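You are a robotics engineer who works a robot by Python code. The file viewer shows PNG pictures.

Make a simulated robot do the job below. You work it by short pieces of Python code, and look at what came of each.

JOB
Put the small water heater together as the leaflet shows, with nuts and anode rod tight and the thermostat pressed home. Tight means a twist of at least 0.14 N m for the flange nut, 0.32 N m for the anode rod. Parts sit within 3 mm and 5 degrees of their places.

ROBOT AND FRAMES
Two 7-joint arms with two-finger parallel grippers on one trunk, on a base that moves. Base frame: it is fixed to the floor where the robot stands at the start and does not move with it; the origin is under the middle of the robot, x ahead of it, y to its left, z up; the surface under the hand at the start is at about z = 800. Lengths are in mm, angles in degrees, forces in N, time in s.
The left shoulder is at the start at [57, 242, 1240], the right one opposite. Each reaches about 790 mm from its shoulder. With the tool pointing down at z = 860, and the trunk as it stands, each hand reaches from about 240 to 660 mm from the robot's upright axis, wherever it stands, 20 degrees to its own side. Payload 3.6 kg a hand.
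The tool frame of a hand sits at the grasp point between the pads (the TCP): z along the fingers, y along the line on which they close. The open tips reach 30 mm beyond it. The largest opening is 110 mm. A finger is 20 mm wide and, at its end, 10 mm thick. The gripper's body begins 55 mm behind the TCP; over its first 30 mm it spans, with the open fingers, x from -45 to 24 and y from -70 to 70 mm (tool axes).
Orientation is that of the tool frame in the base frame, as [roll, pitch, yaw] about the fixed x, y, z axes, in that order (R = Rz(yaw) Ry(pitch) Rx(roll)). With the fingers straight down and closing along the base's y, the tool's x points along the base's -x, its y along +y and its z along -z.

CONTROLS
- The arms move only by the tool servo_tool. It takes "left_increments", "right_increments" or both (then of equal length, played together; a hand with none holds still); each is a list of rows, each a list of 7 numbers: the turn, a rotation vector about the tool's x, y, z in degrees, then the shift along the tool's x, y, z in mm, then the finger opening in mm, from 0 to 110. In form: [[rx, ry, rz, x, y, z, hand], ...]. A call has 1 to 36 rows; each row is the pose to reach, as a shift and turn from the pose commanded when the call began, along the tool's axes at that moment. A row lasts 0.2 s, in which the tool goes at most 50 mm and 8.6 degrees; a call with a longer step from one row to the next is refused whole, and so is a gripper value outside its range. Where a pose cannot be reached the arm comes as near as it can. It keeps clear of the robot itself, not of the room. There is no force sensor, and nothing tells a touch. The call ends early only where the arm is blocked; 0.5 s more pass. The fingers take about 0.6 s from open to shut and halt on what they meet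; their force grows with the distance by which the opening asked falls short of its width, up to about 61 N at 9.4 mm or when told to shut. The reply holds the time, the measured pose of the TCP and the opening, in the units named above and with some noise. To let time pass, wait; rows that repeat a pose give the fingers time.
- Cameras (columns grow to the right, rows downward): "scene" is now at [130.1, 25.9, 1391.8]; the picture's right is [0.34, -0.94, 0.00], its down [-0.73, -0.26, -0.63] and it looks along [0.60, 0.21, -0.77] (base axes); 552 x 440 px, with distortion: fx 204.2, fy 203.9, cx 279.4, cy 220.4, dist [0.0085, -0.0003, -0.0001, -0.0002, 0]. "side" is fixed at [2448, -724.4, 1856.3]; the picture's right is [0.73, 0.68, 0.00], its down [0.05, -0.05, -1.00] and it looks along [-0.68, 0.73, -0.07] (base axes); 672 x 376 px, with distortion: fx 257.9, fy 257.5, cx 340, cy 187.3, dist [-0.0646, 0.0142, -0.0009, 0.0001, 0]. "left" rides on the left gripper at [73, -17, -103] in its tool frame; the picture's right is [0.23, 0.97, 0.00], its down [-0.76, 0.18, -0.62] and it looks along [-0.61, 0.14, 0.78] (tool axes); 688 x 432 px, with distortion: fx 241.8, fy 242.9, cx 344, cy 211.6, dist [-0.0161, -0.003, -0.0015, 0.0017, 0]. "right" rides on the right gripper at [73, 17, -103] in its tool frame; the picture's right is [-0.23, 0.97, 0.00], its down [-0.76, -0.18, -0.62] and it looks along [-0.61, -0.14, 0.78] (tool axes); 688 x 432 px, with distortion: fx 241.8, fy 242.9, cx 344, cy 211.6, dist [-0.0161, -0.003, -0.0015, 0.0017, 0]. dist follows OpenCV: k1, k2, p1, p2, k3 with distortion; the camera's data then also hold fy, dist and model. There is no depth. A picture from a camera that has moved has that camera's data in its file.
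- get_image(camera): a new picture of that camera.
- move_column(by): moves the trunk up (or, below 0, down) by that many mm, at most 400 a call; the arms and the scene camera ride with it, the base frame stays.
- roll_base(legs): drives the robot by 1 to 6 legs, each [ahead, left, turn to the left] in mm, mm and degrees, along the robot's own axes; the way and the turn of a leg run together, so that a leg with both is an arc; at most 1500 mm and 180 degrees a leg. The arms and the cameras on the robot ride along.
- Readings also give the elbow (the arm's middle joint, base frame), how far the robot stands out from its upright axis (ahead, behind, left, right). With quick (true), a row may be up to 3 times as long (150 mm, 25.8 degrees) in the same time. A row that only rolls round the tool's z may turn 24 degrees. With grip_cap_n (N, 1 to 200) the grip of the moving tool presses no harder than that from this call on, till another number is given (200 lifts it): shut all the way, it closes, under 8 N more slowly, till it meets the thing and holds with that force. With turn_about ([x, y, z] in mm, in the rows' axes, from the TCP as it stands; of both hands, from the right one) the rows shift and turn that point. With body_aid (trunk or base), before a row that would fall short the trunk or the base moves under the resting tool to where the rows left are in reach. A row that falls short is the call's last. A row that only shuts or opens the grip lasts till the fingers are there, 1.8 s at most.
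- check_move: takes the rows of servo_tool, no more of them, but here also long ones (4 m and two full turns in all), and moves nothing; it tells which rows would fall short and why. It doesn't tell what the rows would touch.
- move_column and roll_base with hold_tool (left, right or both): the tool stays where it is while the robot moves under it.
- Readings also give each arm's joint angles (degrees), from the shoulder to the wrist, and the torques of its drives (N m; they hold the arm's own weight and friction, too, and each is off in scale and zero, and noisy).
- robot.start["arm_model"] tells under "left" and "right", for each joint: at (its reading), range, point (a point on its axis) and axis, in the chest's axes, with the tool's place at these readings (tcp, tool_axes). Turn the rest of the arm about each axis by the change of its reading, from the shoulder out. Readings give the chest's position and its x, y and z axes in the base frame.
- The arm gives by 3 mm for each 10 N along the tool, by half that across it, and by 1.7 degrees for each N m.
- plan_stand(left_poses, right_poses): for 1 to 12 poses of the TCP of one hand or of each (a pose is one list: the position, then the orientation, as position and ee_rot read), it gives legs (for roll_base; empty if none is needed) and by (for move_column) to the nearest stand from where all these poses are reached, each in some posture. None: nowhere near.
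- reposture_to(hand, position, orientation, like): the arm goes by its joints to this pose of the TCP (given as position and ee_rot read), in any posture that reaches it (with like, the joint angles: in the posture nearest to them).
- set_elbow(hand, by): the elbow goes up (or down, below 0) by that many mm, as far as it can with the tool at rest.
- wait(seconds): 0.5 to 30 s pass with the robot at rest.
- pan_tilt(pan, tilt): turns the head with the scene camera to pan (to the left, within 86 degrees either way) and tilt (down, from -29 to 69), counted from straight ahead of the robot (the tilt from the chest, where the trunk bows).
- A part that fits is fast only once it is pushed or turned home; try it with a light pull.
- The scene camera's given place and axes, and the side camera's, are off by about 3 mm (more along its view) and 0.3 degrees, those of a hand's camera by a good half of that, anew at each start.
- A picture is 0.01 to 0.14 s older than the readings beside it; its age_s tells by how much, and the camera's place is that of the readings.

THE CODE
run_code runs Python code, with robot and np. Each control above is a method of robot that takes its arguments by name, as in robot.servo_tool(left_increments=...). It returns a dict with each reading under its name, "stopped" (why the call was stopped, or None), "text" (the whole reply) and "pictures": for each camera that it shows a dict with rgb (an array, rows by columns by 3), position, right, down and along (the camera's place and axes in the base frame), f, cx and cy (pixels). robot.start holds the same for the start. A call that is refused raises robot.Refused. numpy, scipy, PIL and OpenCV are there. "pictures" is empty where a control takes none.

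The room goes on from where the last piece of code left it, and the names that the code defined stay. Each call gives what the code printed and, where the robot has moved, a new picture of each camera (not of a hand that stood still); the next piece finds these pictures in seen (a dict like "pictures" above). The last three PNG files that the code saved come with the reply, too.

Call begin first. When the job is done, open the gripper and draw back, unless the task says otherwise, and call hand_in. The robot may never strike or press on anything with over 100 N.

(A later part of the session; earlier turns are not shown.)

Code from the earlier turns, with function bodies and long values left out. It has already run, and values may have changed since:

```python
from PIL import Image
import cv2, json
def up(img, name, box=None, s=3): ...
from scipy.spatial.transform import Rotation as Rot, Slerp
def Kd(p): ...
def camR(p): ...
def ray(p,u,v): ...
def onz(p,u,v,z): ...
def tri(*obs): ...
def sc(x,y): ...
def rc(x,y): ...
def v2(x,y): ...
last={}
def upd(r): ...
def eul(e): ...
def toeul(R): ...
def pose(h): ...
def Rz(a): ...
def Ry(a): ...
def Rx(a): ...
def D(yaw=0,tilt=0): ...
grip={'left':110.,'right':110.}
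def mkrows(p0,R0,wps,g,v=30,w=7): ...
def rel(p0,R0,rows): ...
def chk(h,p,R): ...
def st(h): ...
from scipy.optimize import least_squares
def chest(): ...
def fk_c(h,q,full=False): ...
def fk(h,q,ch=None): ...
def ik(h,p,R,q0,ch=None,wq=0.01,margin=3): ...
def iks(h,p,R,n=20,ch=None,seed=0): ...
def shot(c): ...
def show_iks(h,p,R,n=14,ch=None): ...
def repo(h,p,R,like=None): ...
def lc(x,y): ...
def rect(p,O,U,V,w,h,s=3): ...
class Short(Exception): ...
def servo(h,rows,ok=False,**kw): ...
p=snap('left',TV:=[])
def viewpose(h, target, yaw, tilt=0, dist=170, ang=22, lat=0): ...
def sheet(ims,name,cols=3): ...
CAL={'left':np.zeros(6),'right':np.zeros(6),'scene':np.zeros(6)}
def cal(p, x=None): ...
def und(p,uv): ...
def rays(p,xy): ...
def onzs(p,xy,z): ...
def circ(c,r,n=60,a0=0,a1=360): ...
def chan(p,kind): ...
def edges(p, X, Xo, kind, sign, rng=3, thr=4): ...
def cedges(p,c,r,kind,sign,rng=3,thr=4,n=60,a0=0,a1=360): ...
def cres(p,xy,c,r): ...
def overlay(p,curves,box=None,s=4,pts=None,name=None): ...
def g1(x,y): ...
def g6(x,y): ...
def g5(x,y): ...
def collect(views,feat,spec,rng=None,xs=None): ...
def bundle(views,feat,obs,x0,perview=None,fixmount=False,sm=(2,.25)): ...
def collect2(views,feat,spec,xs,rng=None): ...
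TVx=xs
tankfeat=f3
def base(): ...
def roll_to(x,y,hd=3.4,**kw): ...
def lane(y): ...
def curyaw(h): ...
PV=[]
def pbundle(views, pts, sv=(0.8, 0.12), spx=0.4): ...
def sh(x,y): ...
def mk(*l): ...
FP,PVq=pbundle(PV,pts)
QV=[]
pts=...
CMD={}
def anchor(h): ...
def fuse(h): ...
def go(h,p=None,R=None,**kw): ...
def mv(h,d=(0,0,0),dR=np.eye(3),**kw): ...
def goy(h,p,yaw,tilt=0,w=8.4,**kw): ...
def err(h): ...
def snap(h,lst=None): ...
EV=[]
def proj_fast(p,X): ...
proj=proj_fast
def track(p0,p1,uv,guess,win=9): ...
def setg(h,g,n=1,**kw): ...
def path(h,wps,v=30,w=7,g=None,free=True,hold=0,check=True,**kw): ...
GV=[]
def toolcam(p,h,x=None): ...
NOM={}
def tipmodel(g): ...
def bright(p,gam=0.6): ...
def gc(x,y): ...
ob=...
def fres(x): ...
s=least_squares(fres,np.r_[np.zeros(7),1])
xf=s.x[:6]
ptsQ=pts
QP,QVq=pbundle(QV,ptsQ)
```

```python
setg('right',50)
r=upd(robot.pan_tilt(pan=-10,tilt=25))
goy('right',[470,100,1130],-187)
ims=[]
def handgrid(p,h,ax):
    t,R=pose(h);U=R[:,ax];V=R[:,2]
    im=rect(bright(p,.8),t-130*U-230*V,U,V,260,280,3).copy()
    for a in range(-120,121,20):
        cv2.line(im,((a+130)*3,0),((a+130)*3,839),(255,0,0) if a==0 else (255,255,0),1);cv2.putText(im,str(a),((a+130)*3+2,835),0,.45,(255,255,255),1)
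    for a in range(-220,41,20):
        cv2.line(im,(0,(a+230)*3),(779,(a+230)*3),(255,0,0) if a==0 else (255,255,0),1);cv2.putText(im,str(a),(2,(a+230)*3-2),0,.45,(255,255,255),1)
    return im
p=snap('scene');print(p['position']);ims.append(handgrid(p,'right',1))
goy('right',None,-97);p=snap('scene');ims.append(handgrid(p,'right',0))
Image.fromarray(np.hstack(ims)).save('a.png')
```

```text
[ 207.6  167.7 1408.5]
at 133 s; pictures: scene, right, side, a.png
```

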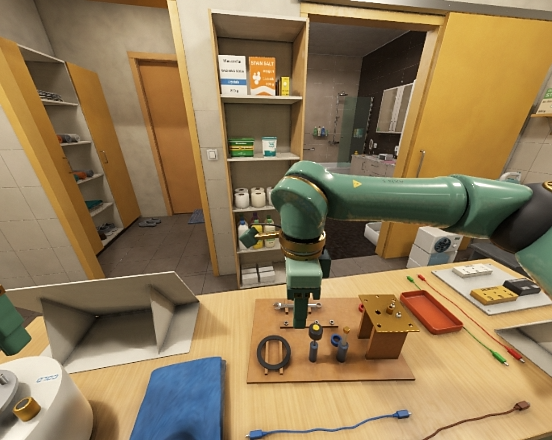

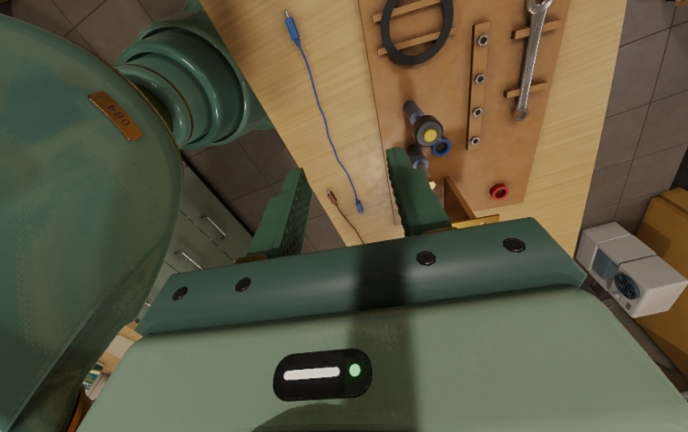

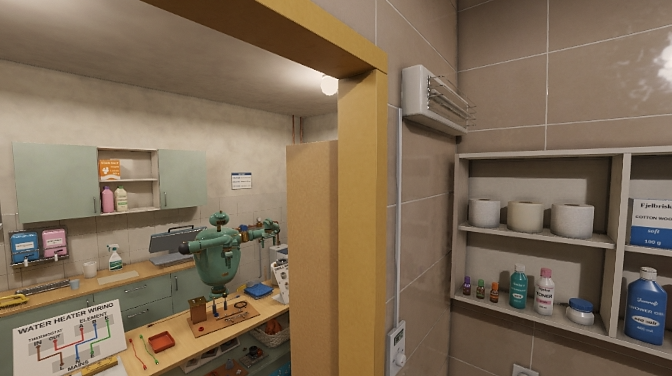

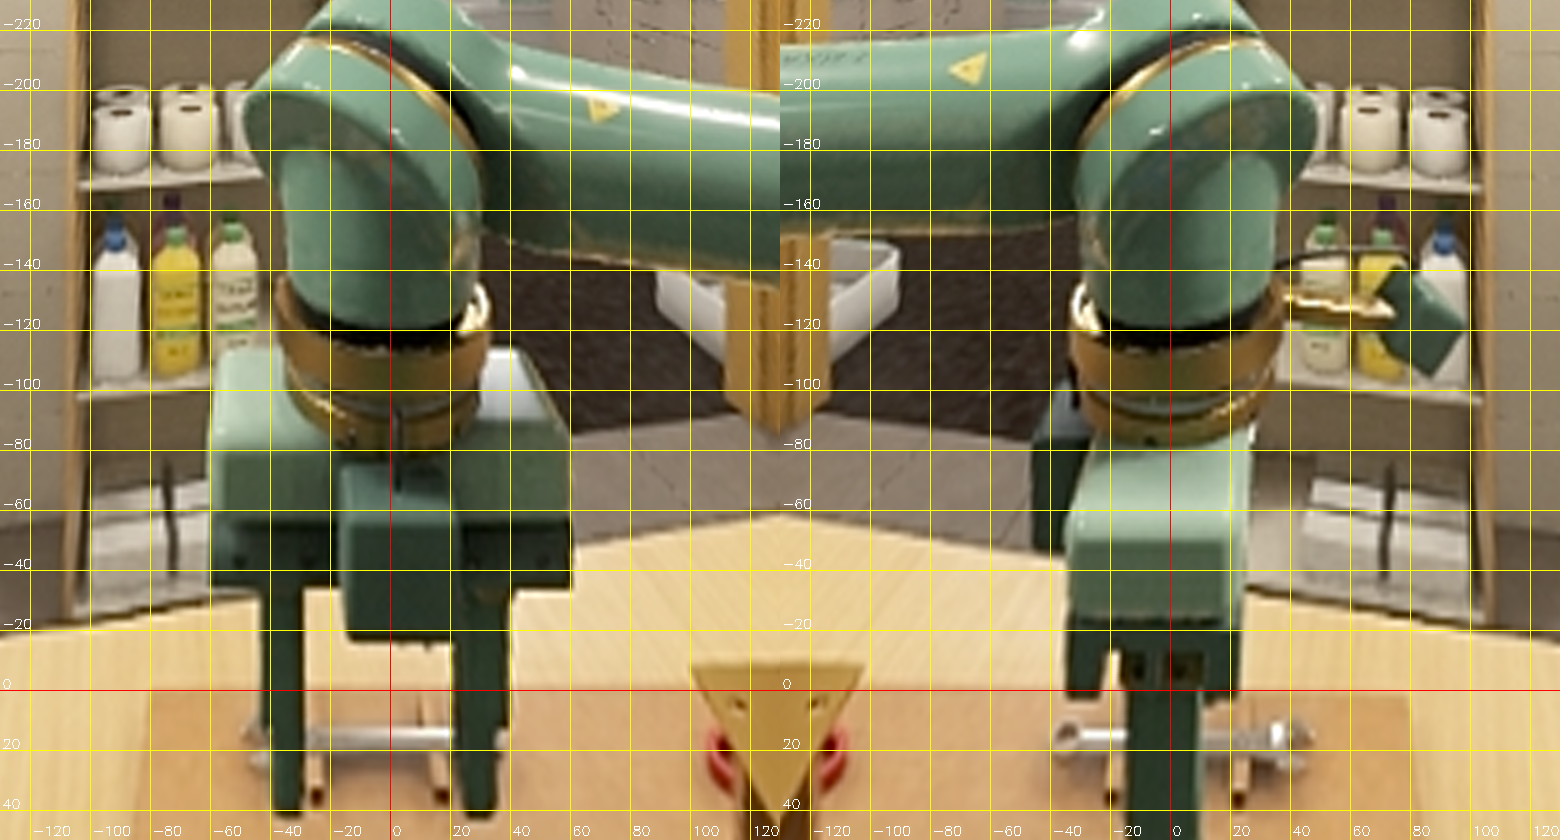

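```python
q=toolcam(GV[4],'right')
for uv in [(135,335),(586,283),(543,217),(163,283),(80,425),(135,342),(590,293),(687,400)]:
    r=ray(q,*uv);print(uv,q['position']+r*(24-q['position'][0])/r[0])
def cfit(views,c,r,kind,sign,rng=(3,2,1.5),thr=6,fix=(),n=40,a0=0,a1=360,verbose=True):
    x=np.r_[c,r].astype(float)
    for rg in rng:
        ob=[(q,und(q,e)) for q in views for e in [cedges(q,x[:3],x[3],kind,sign,rg,thr,n,a0,a1)] if len(e)>5]
        fr=[i for i in range(4) if i not in fix]
        def f(y):
            xx=x.copy();xx[fr]=y;return np.concatenate([cres(q,xy,xx[:3],xx[3]) for q,xy in ob])
        s=least_squares(f,x[fr],loss='cauchy',f_scale=.3);x[fr]=s.x
    if verbose: print('circle',x,'n',len(s.fun),'med res %.2f'%np.median(np.abs(s.fun)))
    return x
bo=cfit(QVq[:3],[596.3,-56.5,825],15,'br',-1)
sheet([overlay(q,[circ(bo[:3],bo[3],30),circ(bo[:3],10,20),circ(bo[:3]-[0,0,16],bo[3],20)],tuple(np.r_[proj(q,bo[:3])-[30,25],proj(q,bo[:3])+[30,25]].astype(int).clip(0)),8)[:330,:470] for q in QVq],'a.png',4)
```

```text
(135, 335) [ 24.   -52.06 -75.74]
(586, 283) [ 24.    52.85 -76.21]
(543, 217) [ 24.    56.23 -56.99]
(163, 283) [ 24.   -54.35 -59.3 ]
(80, 425) [ 24.   -51.77 -94.57]
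(135, 342) [ 24.   -50.56 -77.64]
(590, 293) [ 24.    52.09 -78.32]
(687, 400) [ 24.    53.   -95.81]
circle [596.18 -56.07 825.55  15.91] n 114 med res 0.10
at 133 s; pictures: a.png
```

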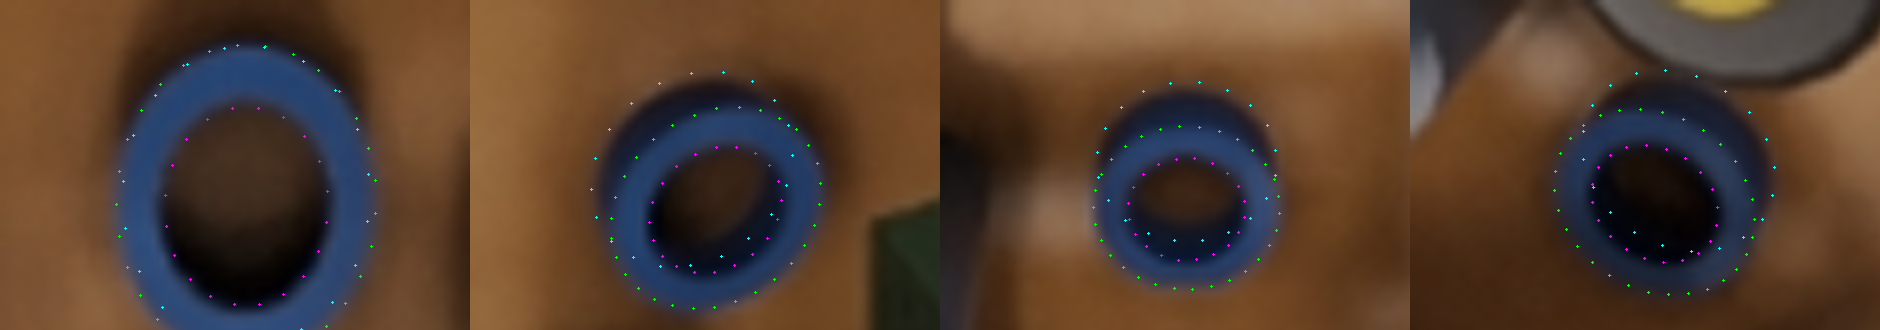

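```python
TVq=[cal(p,x) for p,x in zip(TV,TVx)]
disc=cfit(TVq[:5]+TVq[8:],[427.5,643,1006],68,'gray',0,(2,1.5,1.2),n=90)
top=cfit(TVq[:5]+TVq[8:],[427.5,643,970],115,'rb',1,(8,4,2),thr=10,n=90)
def cyl(c,r,z0,z1,n=24): return np.vstack([circ([c[0],c[1],z0],r,n),circ([c[0],c[1],z1],r,n)])
hot=tankfeat['hot'];cold=tankfeat['cold']
ims=[]
for i,c in [(6,hot),(6,cold),(2,cold),(4,cold),(7,cold),(5,hot)]:
    u=proj(TVq[i],c[:3]-[0,0,15]).astype(int);x0,y0=u[0]-35,max(u[1]-35,0)
    ims.append(overlay(TVq[i],[circ(c[:3],9.5,24),circ([c[0],c[1],top[2]],9.5,24)],(x0,y0,x0+70,y0+70),8))
sheet(ims,'a.png',3)
```

```text
circle [ 427.56  643.11 1006.38   67.78] n 522 med res 0.12
circle [427.61 643.1  972.09 112.66] n 221 med res 0.17
at 133 s; pictures: a.png
```

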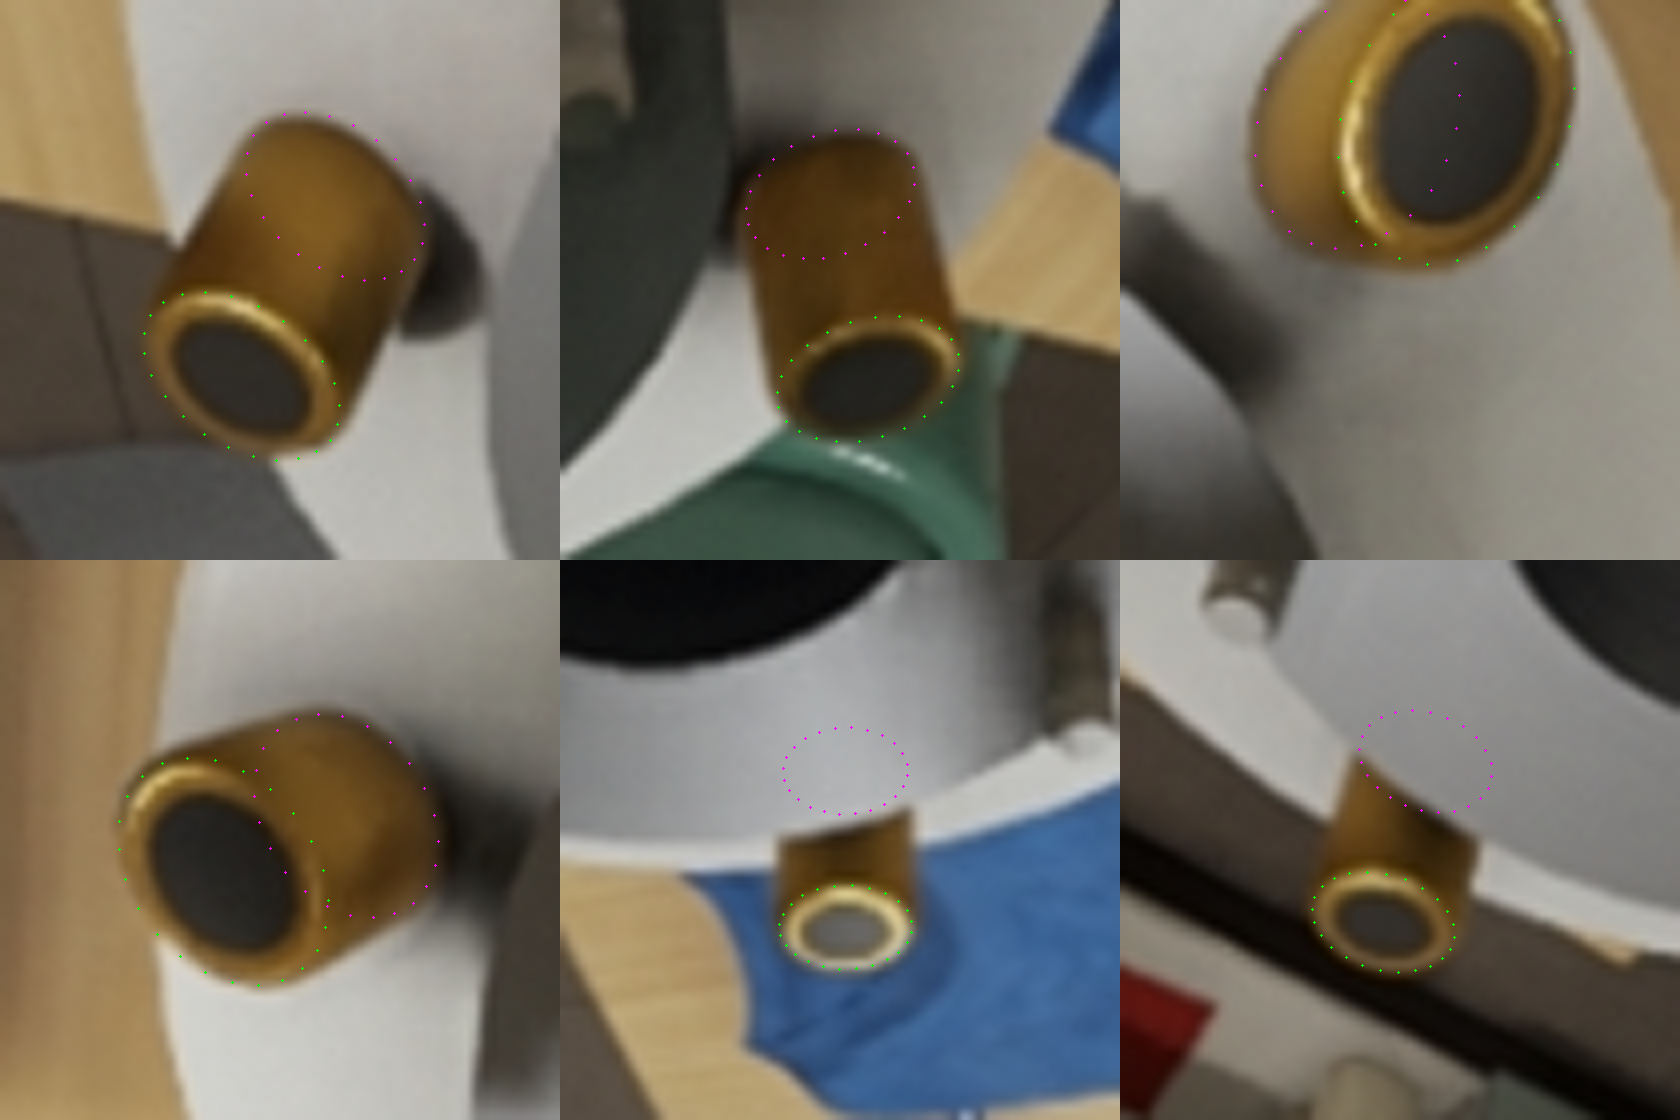

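```python
r=upd(robot.pan_tilt(pan=-15,tilt=45))
setg('right',46)
B=np.array([596.3,-55.0])
goy('right',[B[0],B[1],1030],-6);st('right')
go('right',[B[0],B[1],960],D(-6));st('right')
p=snap('right');q=cal(p)
overlay(q,[circ(bo[:3],bo[3],30),circ(QP['anode_top'],8,12),circ(QP['thermo'],8,12),np.array([FP[k] for k in('c_nl','c_fl','h_nl','h_fl','anode')]),np.array([QP[f'nut{i}'] for i in(1,2,3,4)])],(170,0,520,230),4,name='a.png')
```

```text
right [ 595.4  -55.5 1030.4] [179.9  -0.1 173.9] gap 46.3 q [ 110.2   42.8 -109.8   88.7 -108.5   95.5 -156.4] stop None
right [596.5 -56.7 961.1] [179.9  -0.1 173.9] gap 46.3 q [ 101.9   41.9 -110.2   87.  -110.5   87.4 -152.6] stop None
at 139 s; pictures: scene, right, side, a.png
```

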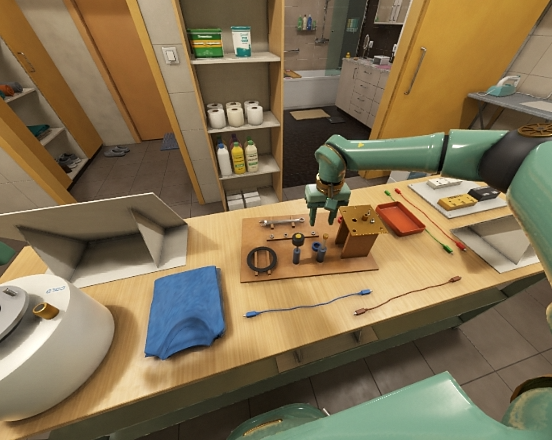

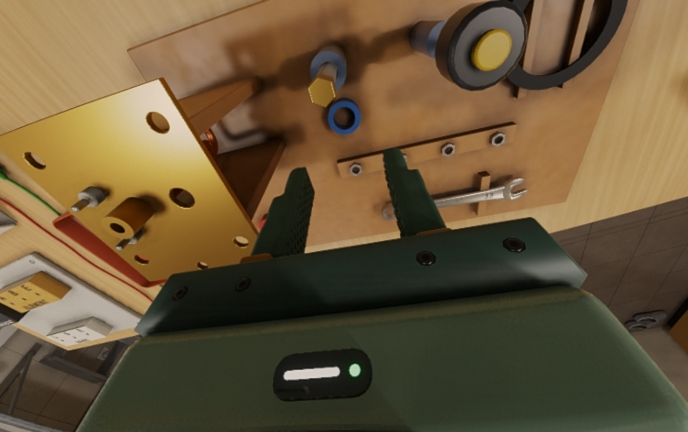

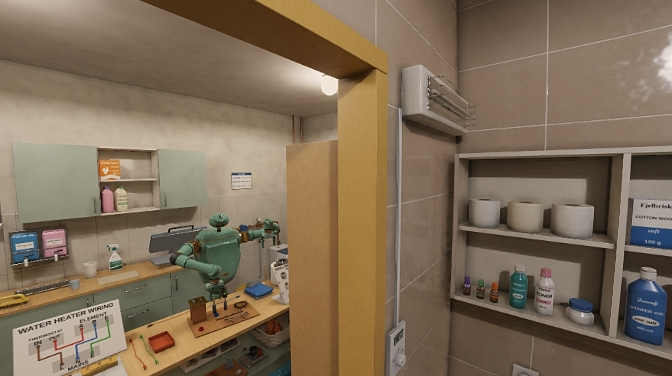

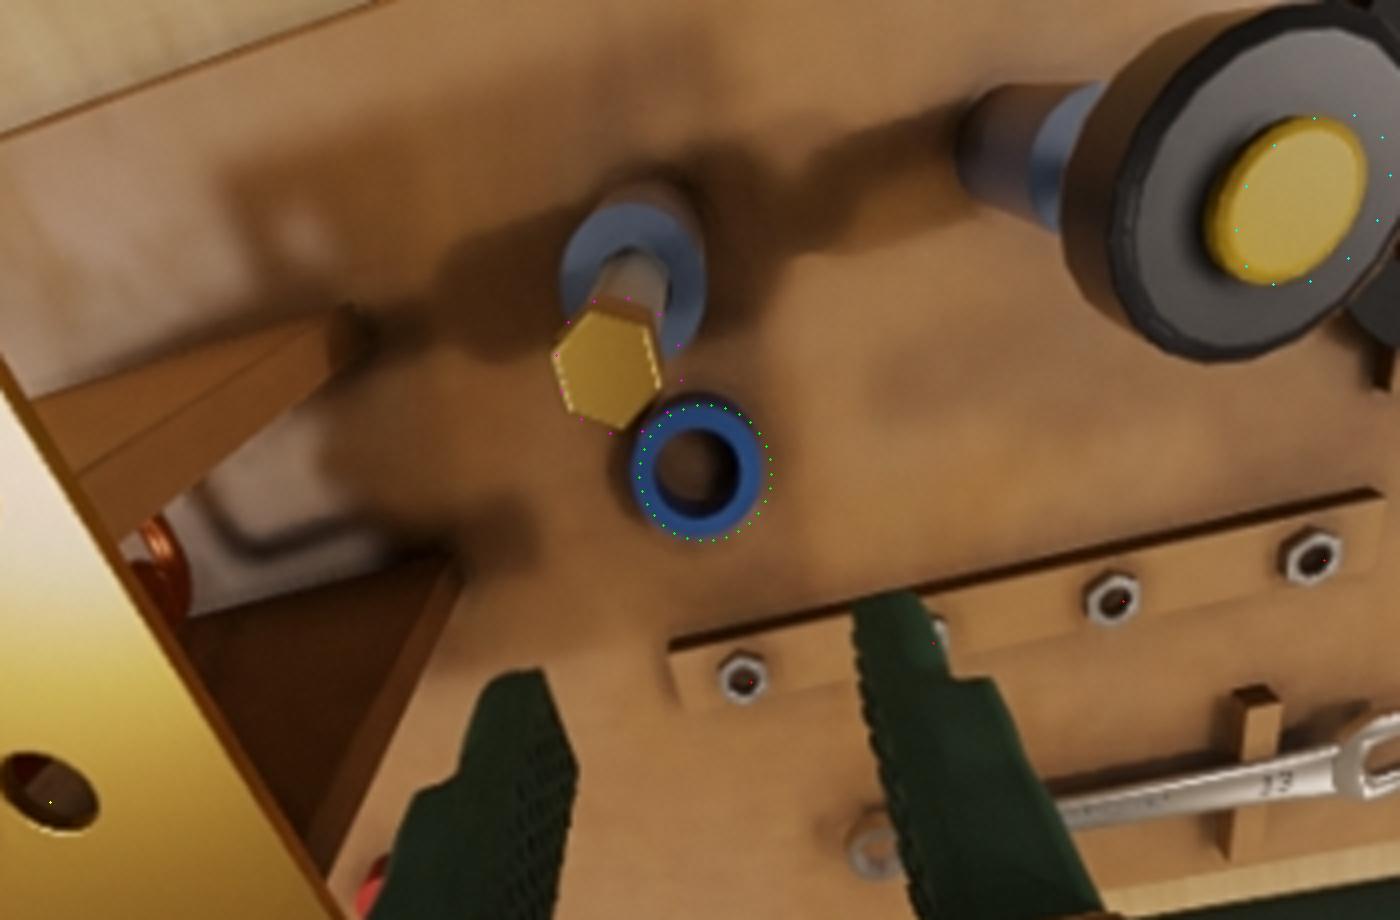

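```python
go('right',[B[0],B[1]+1.5,905],D(-6),v=15);st('right')
p=snap('right');tq=toolcam(p,'right');zt=CMD['right'][0][2]
overlay(tq,[np.array([[0,0,30.]])],(0,0,688,432),2,name='a.png')
print(CMD['right'][0])
```

```text
right [596.4 -55.  906.3] [179.9  -0.1 173.9] gap 46.3 q [  95.1   39.9 -110.4   83.3 -111.8   81.1 -150.6] stop None
[596.31 -53.69 905.16]
at 141 s; pictures: scene, right, side, a.png
```

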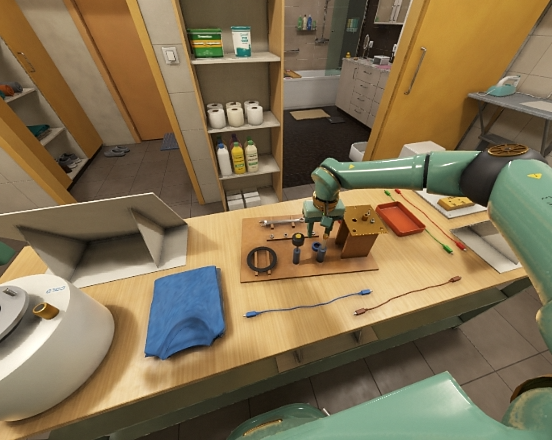

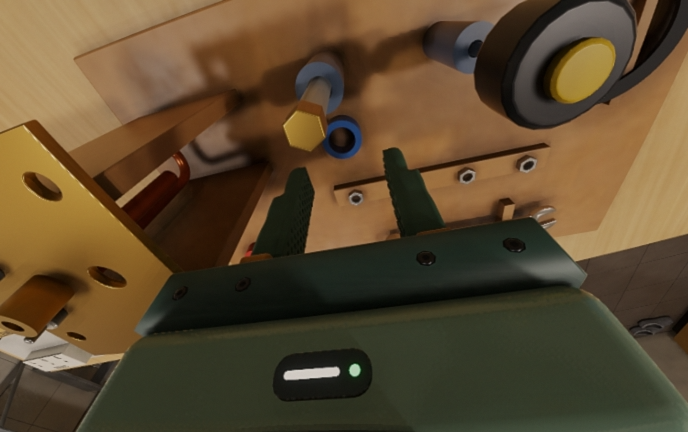

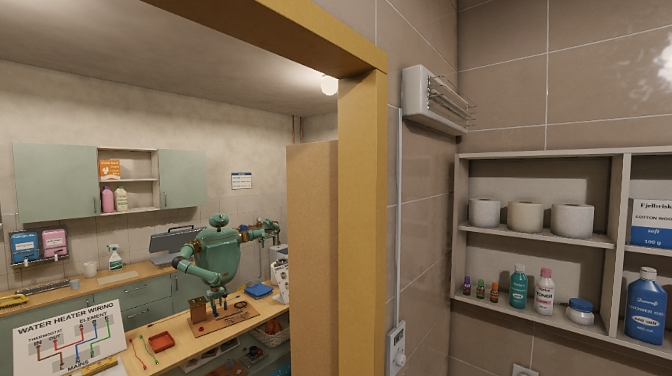

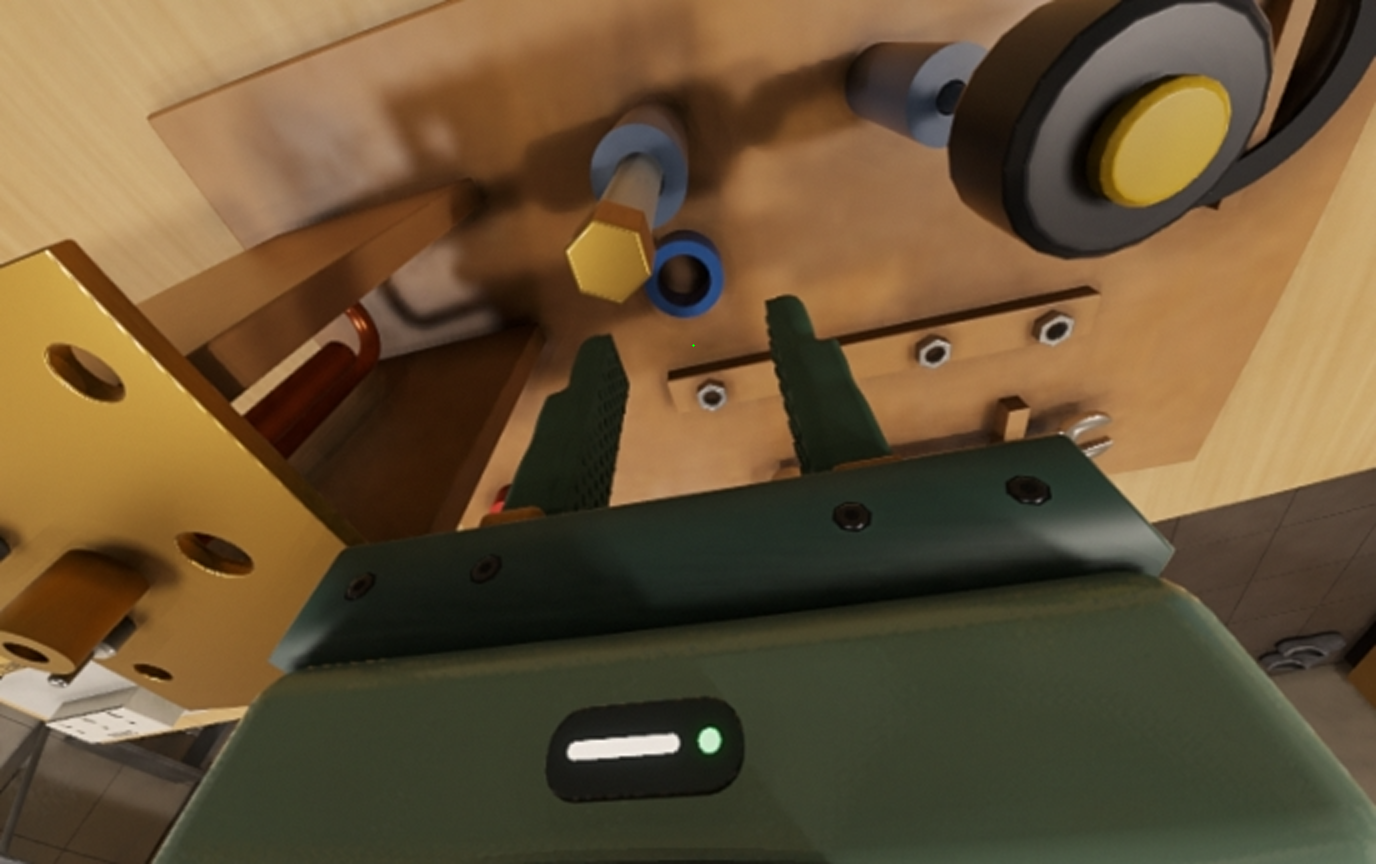

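```python
def h2(x,y): return ((x+.5)/2-.5,(y+.5)/2-.5)
for n,uv,z in [('plate edge a',h2(50,248),951),('plate edge b',h2(330,535),951),('anode',h2(609,261),929),('thermo',h2(1170,138),936),('collar',h2(684,279),824)]:
    print(n,onz(tq,*uv,zt-z))
```

```text
plate edge a [ 73.48 -66.02 -45.84]
plate edge b [ 17.65 -67.83 -45.84]
anode [ 48.28  -3.81 -23.84]
thermo [ 49.58  76.08 -30.84]
collar [ 1.52 -3.04 81.16]
at 141 s; pictures: none, as the robot has not moved
```

```python
mv('right',(-0.8,-1.2,-30),v=10)
mv('right',(0,0,-28),v=8);st('right')
p=snap('right');tq=toolcam(p,'right')
c=cfit([tq],[0,-1,23],15.9,'br',-1,fix=(3,))
overlay(tq,[circ(c[:3],c[3],30)],(270,110,430,230),8,name='a.png')
```

```text
right [595.7 -55.3 847.3] [179.9   0.  173.9] gap 46.3 q [  88.    37.5 -110.5   77.9 -112.5   74.7 -149.6] stop None
circle [-0.73 -1.96 24.84 15.9 ] n 31 med res 0.13
at 144 s; pictures: scene, right, side, a.png
```

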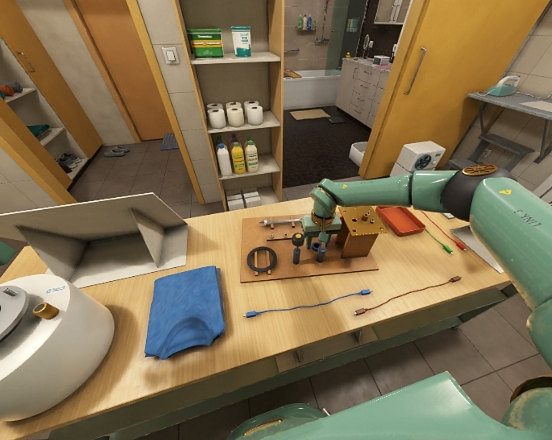

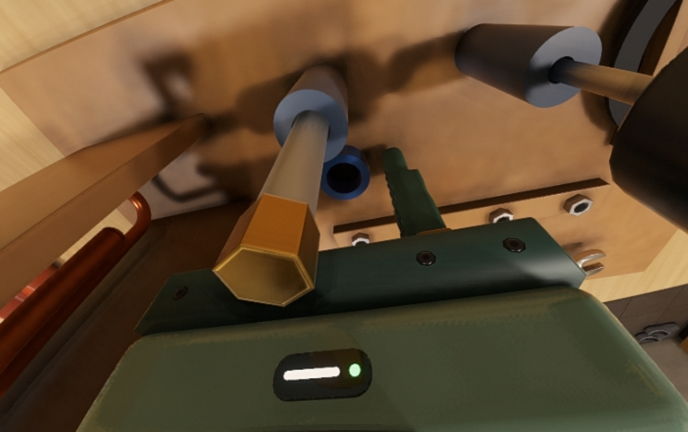

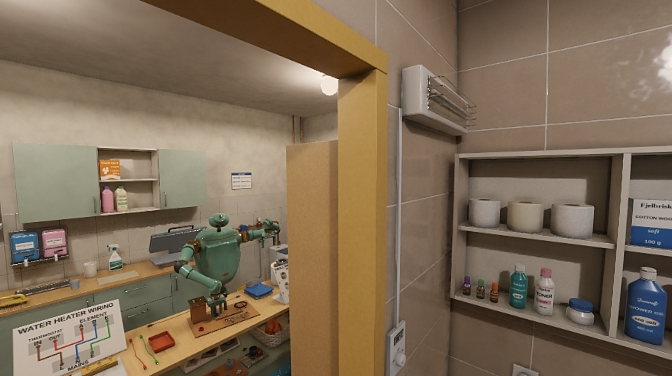

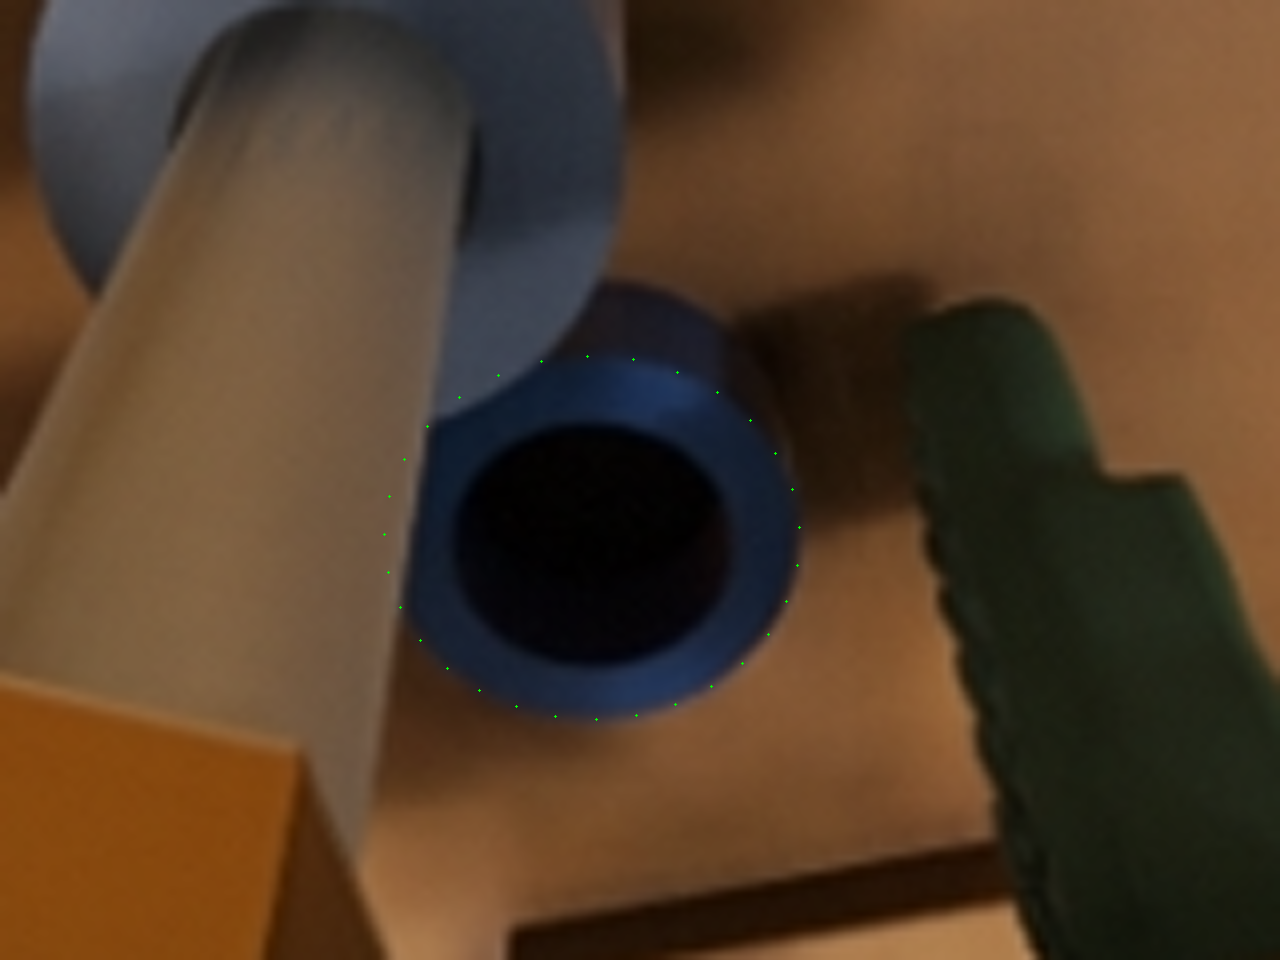

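```python
def mvt(h,d,**kw):
    p0,R0=CMD[h];return go(h,p0+R0@np.array(d,float),R0,**kw)
mvt('right',(-0.5,-1.5,4.2),v=4)
setg('right',0,2,grip_cap_n=25);st('right')
mv('right',(0,0,20),v=8);st('right')
p=snap('right')
mv('right',(0,1,170),v=20);st('right')
p=snap('right');tq=toolcam(p,'right')
c=cfit([tq],[0,0,20],15.9,'br',-1,fix=(3,),a0=100,a1=260)
overlay(bright(tq),[circ(c[:3],c[3],30)],(270,110,430,230),8,name='a.png')
```

```text
right [596.2 -55.5 844.5] [179.9  -0.3 173.9] gap 30.7 q [  87.5   37.1 -110.4   76.9 -112.3   74.4 -150.2] stop None
right [596.1 -55.7 863.2] [179.9  -0.2 173.9] gap 31.1 q [  90.1   38.4 -110.5   79.5 -112.2   76.5 -150.2] stop None
right [ 594.8  -56.3 1034.4] [179.9  -0.3 173.9] gap 30.6 q [ 110.8   42.9 -110.    88.6 -108.3   96.1 -156.9] stop None
circle [-3.91 -0.68 25.7  15.9 ] n 39 med res 0.11
at 150 s; pictures: scene, right, side, a.png
```

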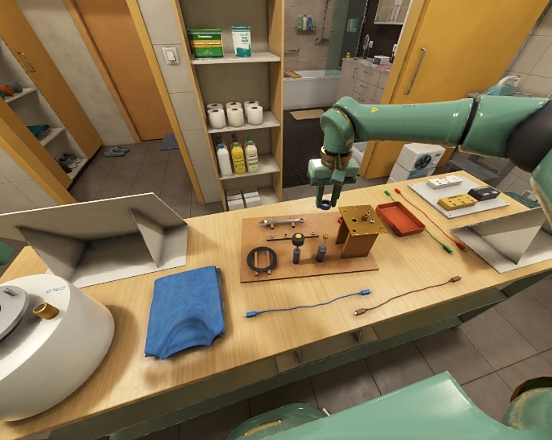

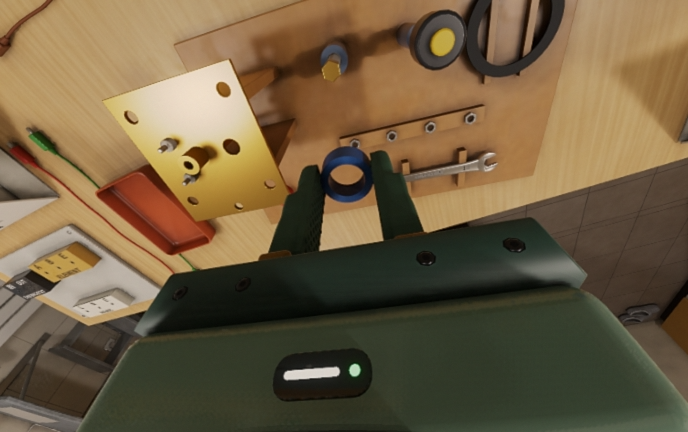

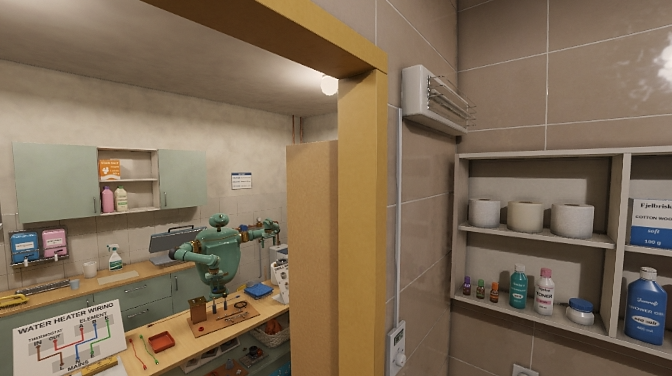

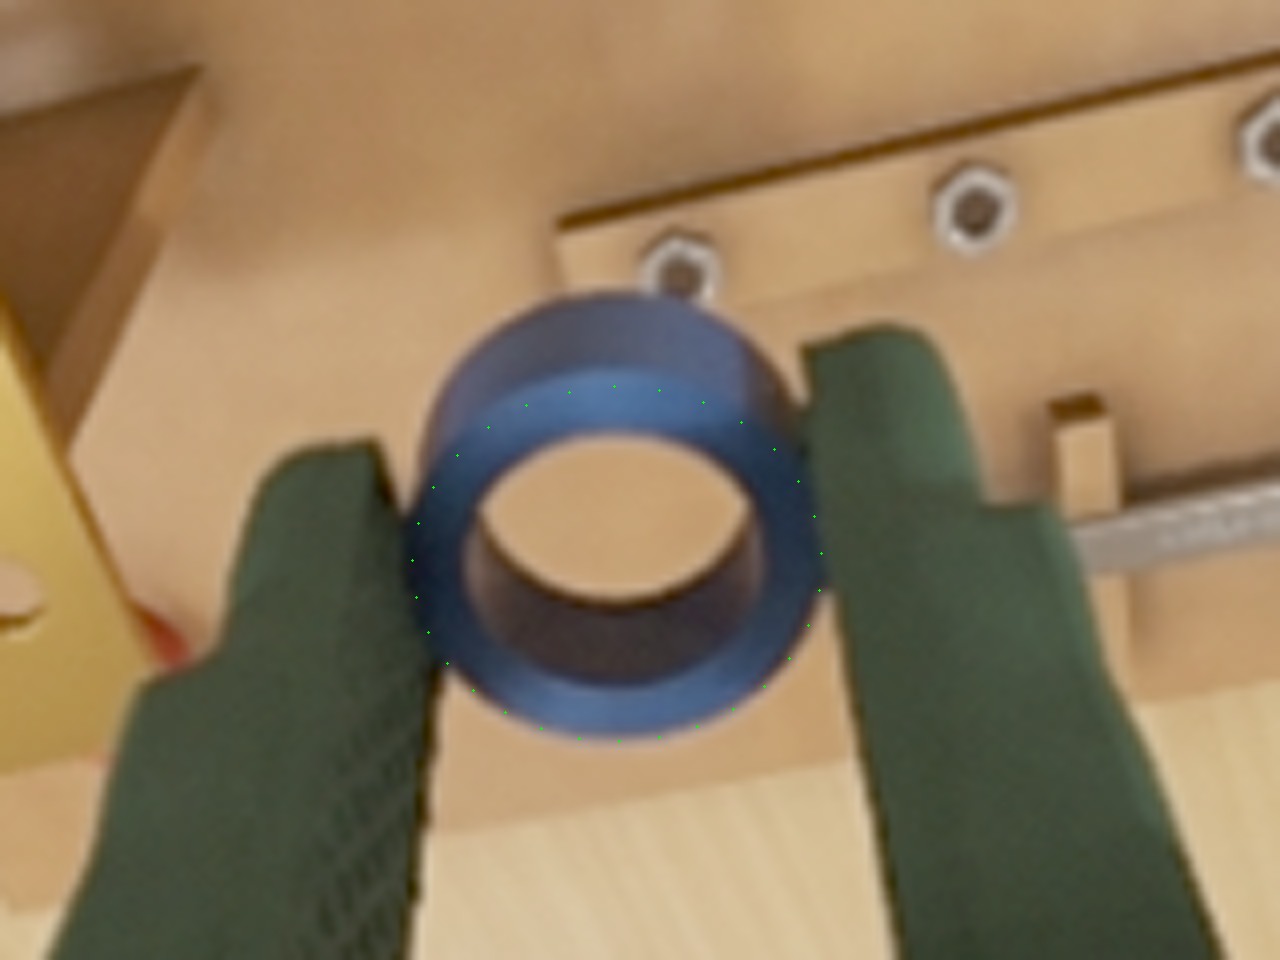

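```python
def fitmodel(views,x0,curves,prior,rngs=(3,2,1.2),verbose=True):
    # curves(x) -> list of (points, outward points, channel, sign, threshold); edges are matched along their normals
    x=np.array(x0,float)
    for rg in rngs:
        ob=[]
        for q in views:
            for j,(X,Xo,kind,sign,thr) in enumerate(curves(x,q)):
                if len(X)==0: continue
                uv,ok=edges(q,X,Xo,kind,sign,rg,thr)
                n=np.atleast_2d(proj(q,Xo))-np.atleast_2d(proj(q,X));n/=np.linalg.norm(n,axis=1)[:,None]
                if ok.sum(): ob.append((q,j,uv,ok,n[ok]))
        def f(y):
            out=[];cache={}
            for q,j,uv,ok,n in ob:
                if id(q) not in cache: cache[id(q)]=curves(y,q)
                X=cache[id(q)][j][0][ok];out.append(((np.atleast_2d(proj(q,X))-uv)*n).sum(1)/.4)
            return np.concatenate(out+[(y-np.array(x0))/prior])
        s=least_squares(f,x,loss='cauchy',f_scale=1.);x=s.x
    r=s.fun[:-len(x)]*.4
    if verbose: print('fit',x,'n',len(r),'med %.2f'%np.median(np.abs(r)))
    return x
def ring(c,R,r,z,a0=0,a1=360,n=24):
    return c+circ([0,0,z],r,n,a0,a1)@R.T, c+circ([0,0,z],r+.3,n,a0,a1)@R.T
def collar_curves(col):
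    def cv(x,q):
        c=x[:3];R=Rot.from_rotvec(np.radians([x[3],x[4],0])).as_matrix();ro,ri,h=x[5:8]
        return [(*ring(c,R,ro,0,120,240,16),col,-1,6),(*ring(c,R,ri,0,0,360,40),col,1,5),(*ring(c,R,ro,h,-50,50,14),col,-1,6),(*ring(c,R,ri,h,135,215,10),'gray',-1,8),(*ring(c,R,ro,0,-45,45,10),'b' if col=='br' else 'r',-1,5)]
    return cv
cv=collar_curves('br')
xb=fitmodel([tq],[-.5,0,20.6,0,0,15.9,10.6,14],cv,np.array([5,5,1.,3,3,1,1,3]))
overlay(bright(tq),[c[0] for c in cv(xb,tq)],(290,130,400,215),10,name='a.png')
print(robot.plan_stand(right_poses=[[434,550,1000]+list(toeul(D(93))),[420,736,1000]+list(toeul(D(-87)))])['text'])
```

```text
fit [-0.17 -0.04 20.6  -0.25 -0.42 15.76 10.94 13.61] n 87 med 0.11
legs: [[0.0, 450.0, 0.0]]
by: 0.0
at 150 s; pictures: scene, side, a.png
```

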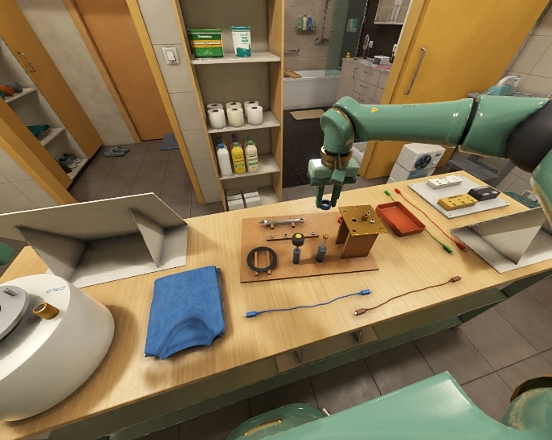

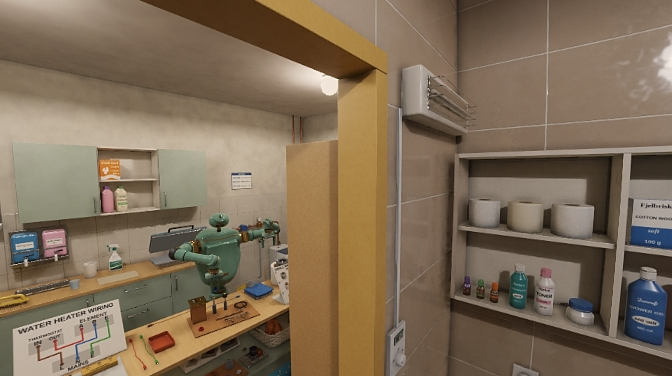

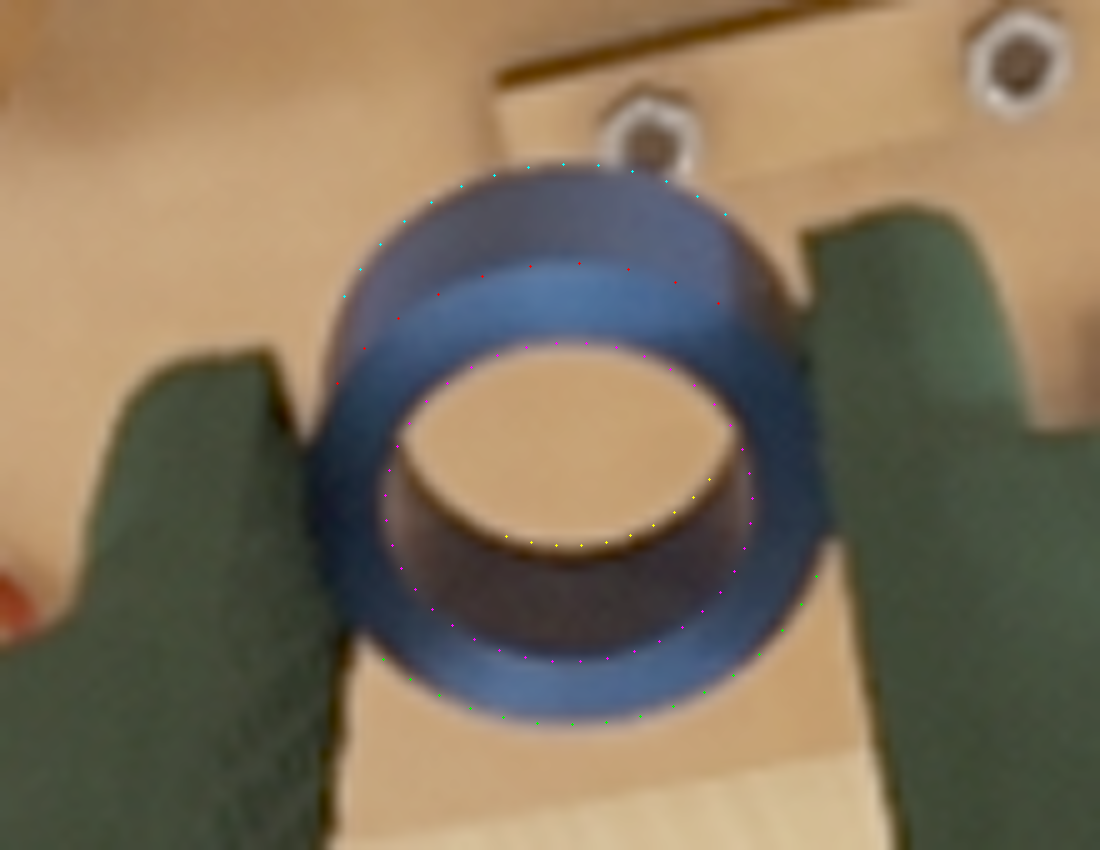

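```python
def roll_to(x,y,hd=3.4,**kw):
    b=base();d=Rz(-b[2])[:2,:2]@(np.array([x,y])-b[:2])
    r=upd(robot.roll_base(legs=[[float(d[0]),float(d[1]),float(hd-b[2])]],**kw))
    print('base',base(),r['stopped'],r['stands out'])
    anchor('left');anchor('right')
    if r['stopped']: raise Short(r['stopped'])
    return r
def column(by):
    r=upd(robot.move_column(by=by));anchor('left');anchor('right');print('chest',r['chest position'],r['stopped']);return r
goy('right',[470,-40,1060],-177)
column(80);st('left');st('right')
roll_to(lane(660)-5,660);st('left');st('right')
r=upd(robot.pan_tilt(pan=0,tilt=45))
```

```text
chest [74.6, 175.9, 1301.7] None
left [ 401.   510.2 1276.1] [179.9   0.1   3.4] gap 109.4 q [ 113.2   65.7  -80.6  115.1 -126.5  143.2   -2.3] stop None
right [ 471.2  -39.8 1138.9] [179.8  -0.1   3.2] gap 30.6 q [  94.3   54.1  -85.2  116.7 -126.5  116.4   23.6] stop None
base [ 13.6 664.    3.6] None [508.0, 315.0, 581.0, 544.0]
left [ 360.   999.1 1278. ] [180.    0.    3.9] gap 109.4 q [ 113.4   65.6  -80.7  115.  -126.7  143.4   -2.4] stop None
right [ 435.4  450.4 1139. ] [179.8  -0.3   3.8] gap 30.6 q [  94.4   54.1  -85.1  116.7 -126.4  116.5   23.6] stop None
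at 161 s; pictures: scene, right, left, side
```

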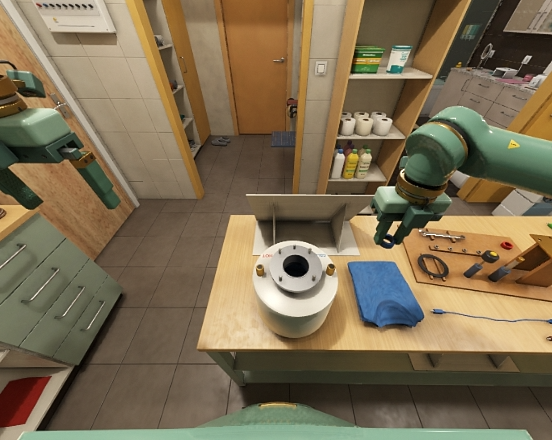

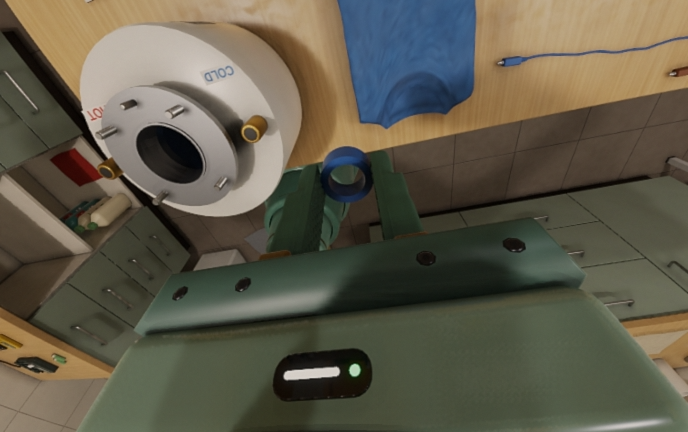

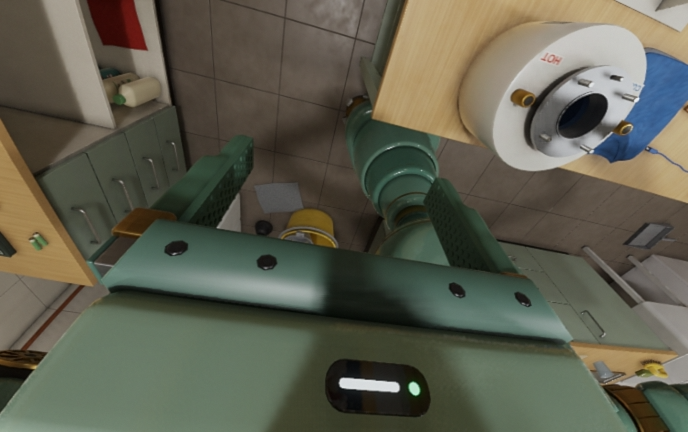

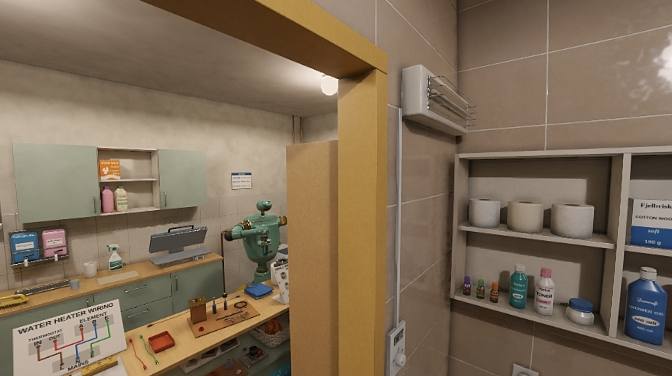

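```python
RV=[]
for yaw,tilt,pp in [(-177,0,[440,643,1100]),(-177,0,[470,570,1120]),(-177,0,[465,715,1120]),(-267,0,[428,640,1095]),(-267,0,[428,600,1160]),(-87,0,[425,650,1095]),(-87,-18,[425,690,1090]),(-20,0,[420,650,1095]),(-20,-18,[385,660,1090]),(-20,0,[400,650,1180])]:
    try: goy('right',pp,yaw,tilt)
    except Short as e: print(yaw,pp,e);continue
    st('right');snap('right',RV)
sheet([overlay(cal(p),[circ(f[:3],f[3]) for f in list(tankfeat.values())+[disc]],(130,0,560,260),1) for p in RV],'a.png',4)
```

```text
right [ 440.   645.1 1101.7] [179.8  -0.1   3.4] gap 30.6 q [  89.1   20.2  -86.   100.2 -131.5  114.1   42.5] stop None
right [ 471.   570.2 1120.9] [179.9   0.    2.9] gap 30.6 q [  92.4   31.6  -86.4  101.5 -128.2  114.1   33. ] stop None
right [ 466.7  716.7 1116.7] [179.8   0.    2.9] gap 30.6 q [  91.4    6.   -85.8   81.8 -130.9  114.9   38.5] stop None
right [ 427.5  638.6 1095.9] [179.9   0.1 -87. ] gap 30.6 q [  80.5   20.7  -77.2  103.9 -144.1  125.3  127.6] stop None
right [ 427.2  600.6 1161.1] [-180.     0.1  -86.9] gap 30.6 q [  88.3   27.1  -74.2  107.9 -138.1  131.   123.2] stop None
right [ 423.9  650.5 1096.3] [-179.9    0.    92.9] gap 30.6 q [  99.9   19.4  -99.5  103.2 -115.7   97.7  -35.9] stop None
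right [ 425.1  690.2 1088.3] [-179.6   18.    92.8] gap 30.6 q [ 104.9   -0.8 -108.5   85.9 -114.2  110.3  -41.6] stop None
right [ 421.1  650.5 1097.2] [180.   -0.2 160.1] gap 30.6 q [ 106.3   18.3 -105.5  104.3 -107.9   90.6  -99.9] stop None
right [ 385.2  661.9 1089.9] [179.7  18.1 159.9] gap 30.6 q [ 111.7    9.8 -110.5  117.1 -124.3   93.3  -77.2] stop None
right [ 399.9  649.5 1180.1] [180.   -0.3 160. ] gap 30.6 q [ 115.8   19.6 -100.3  106.9 -100.6   98.1 -102.2] stop None
at 186 s; pictures: scene, right, side, a.png
```

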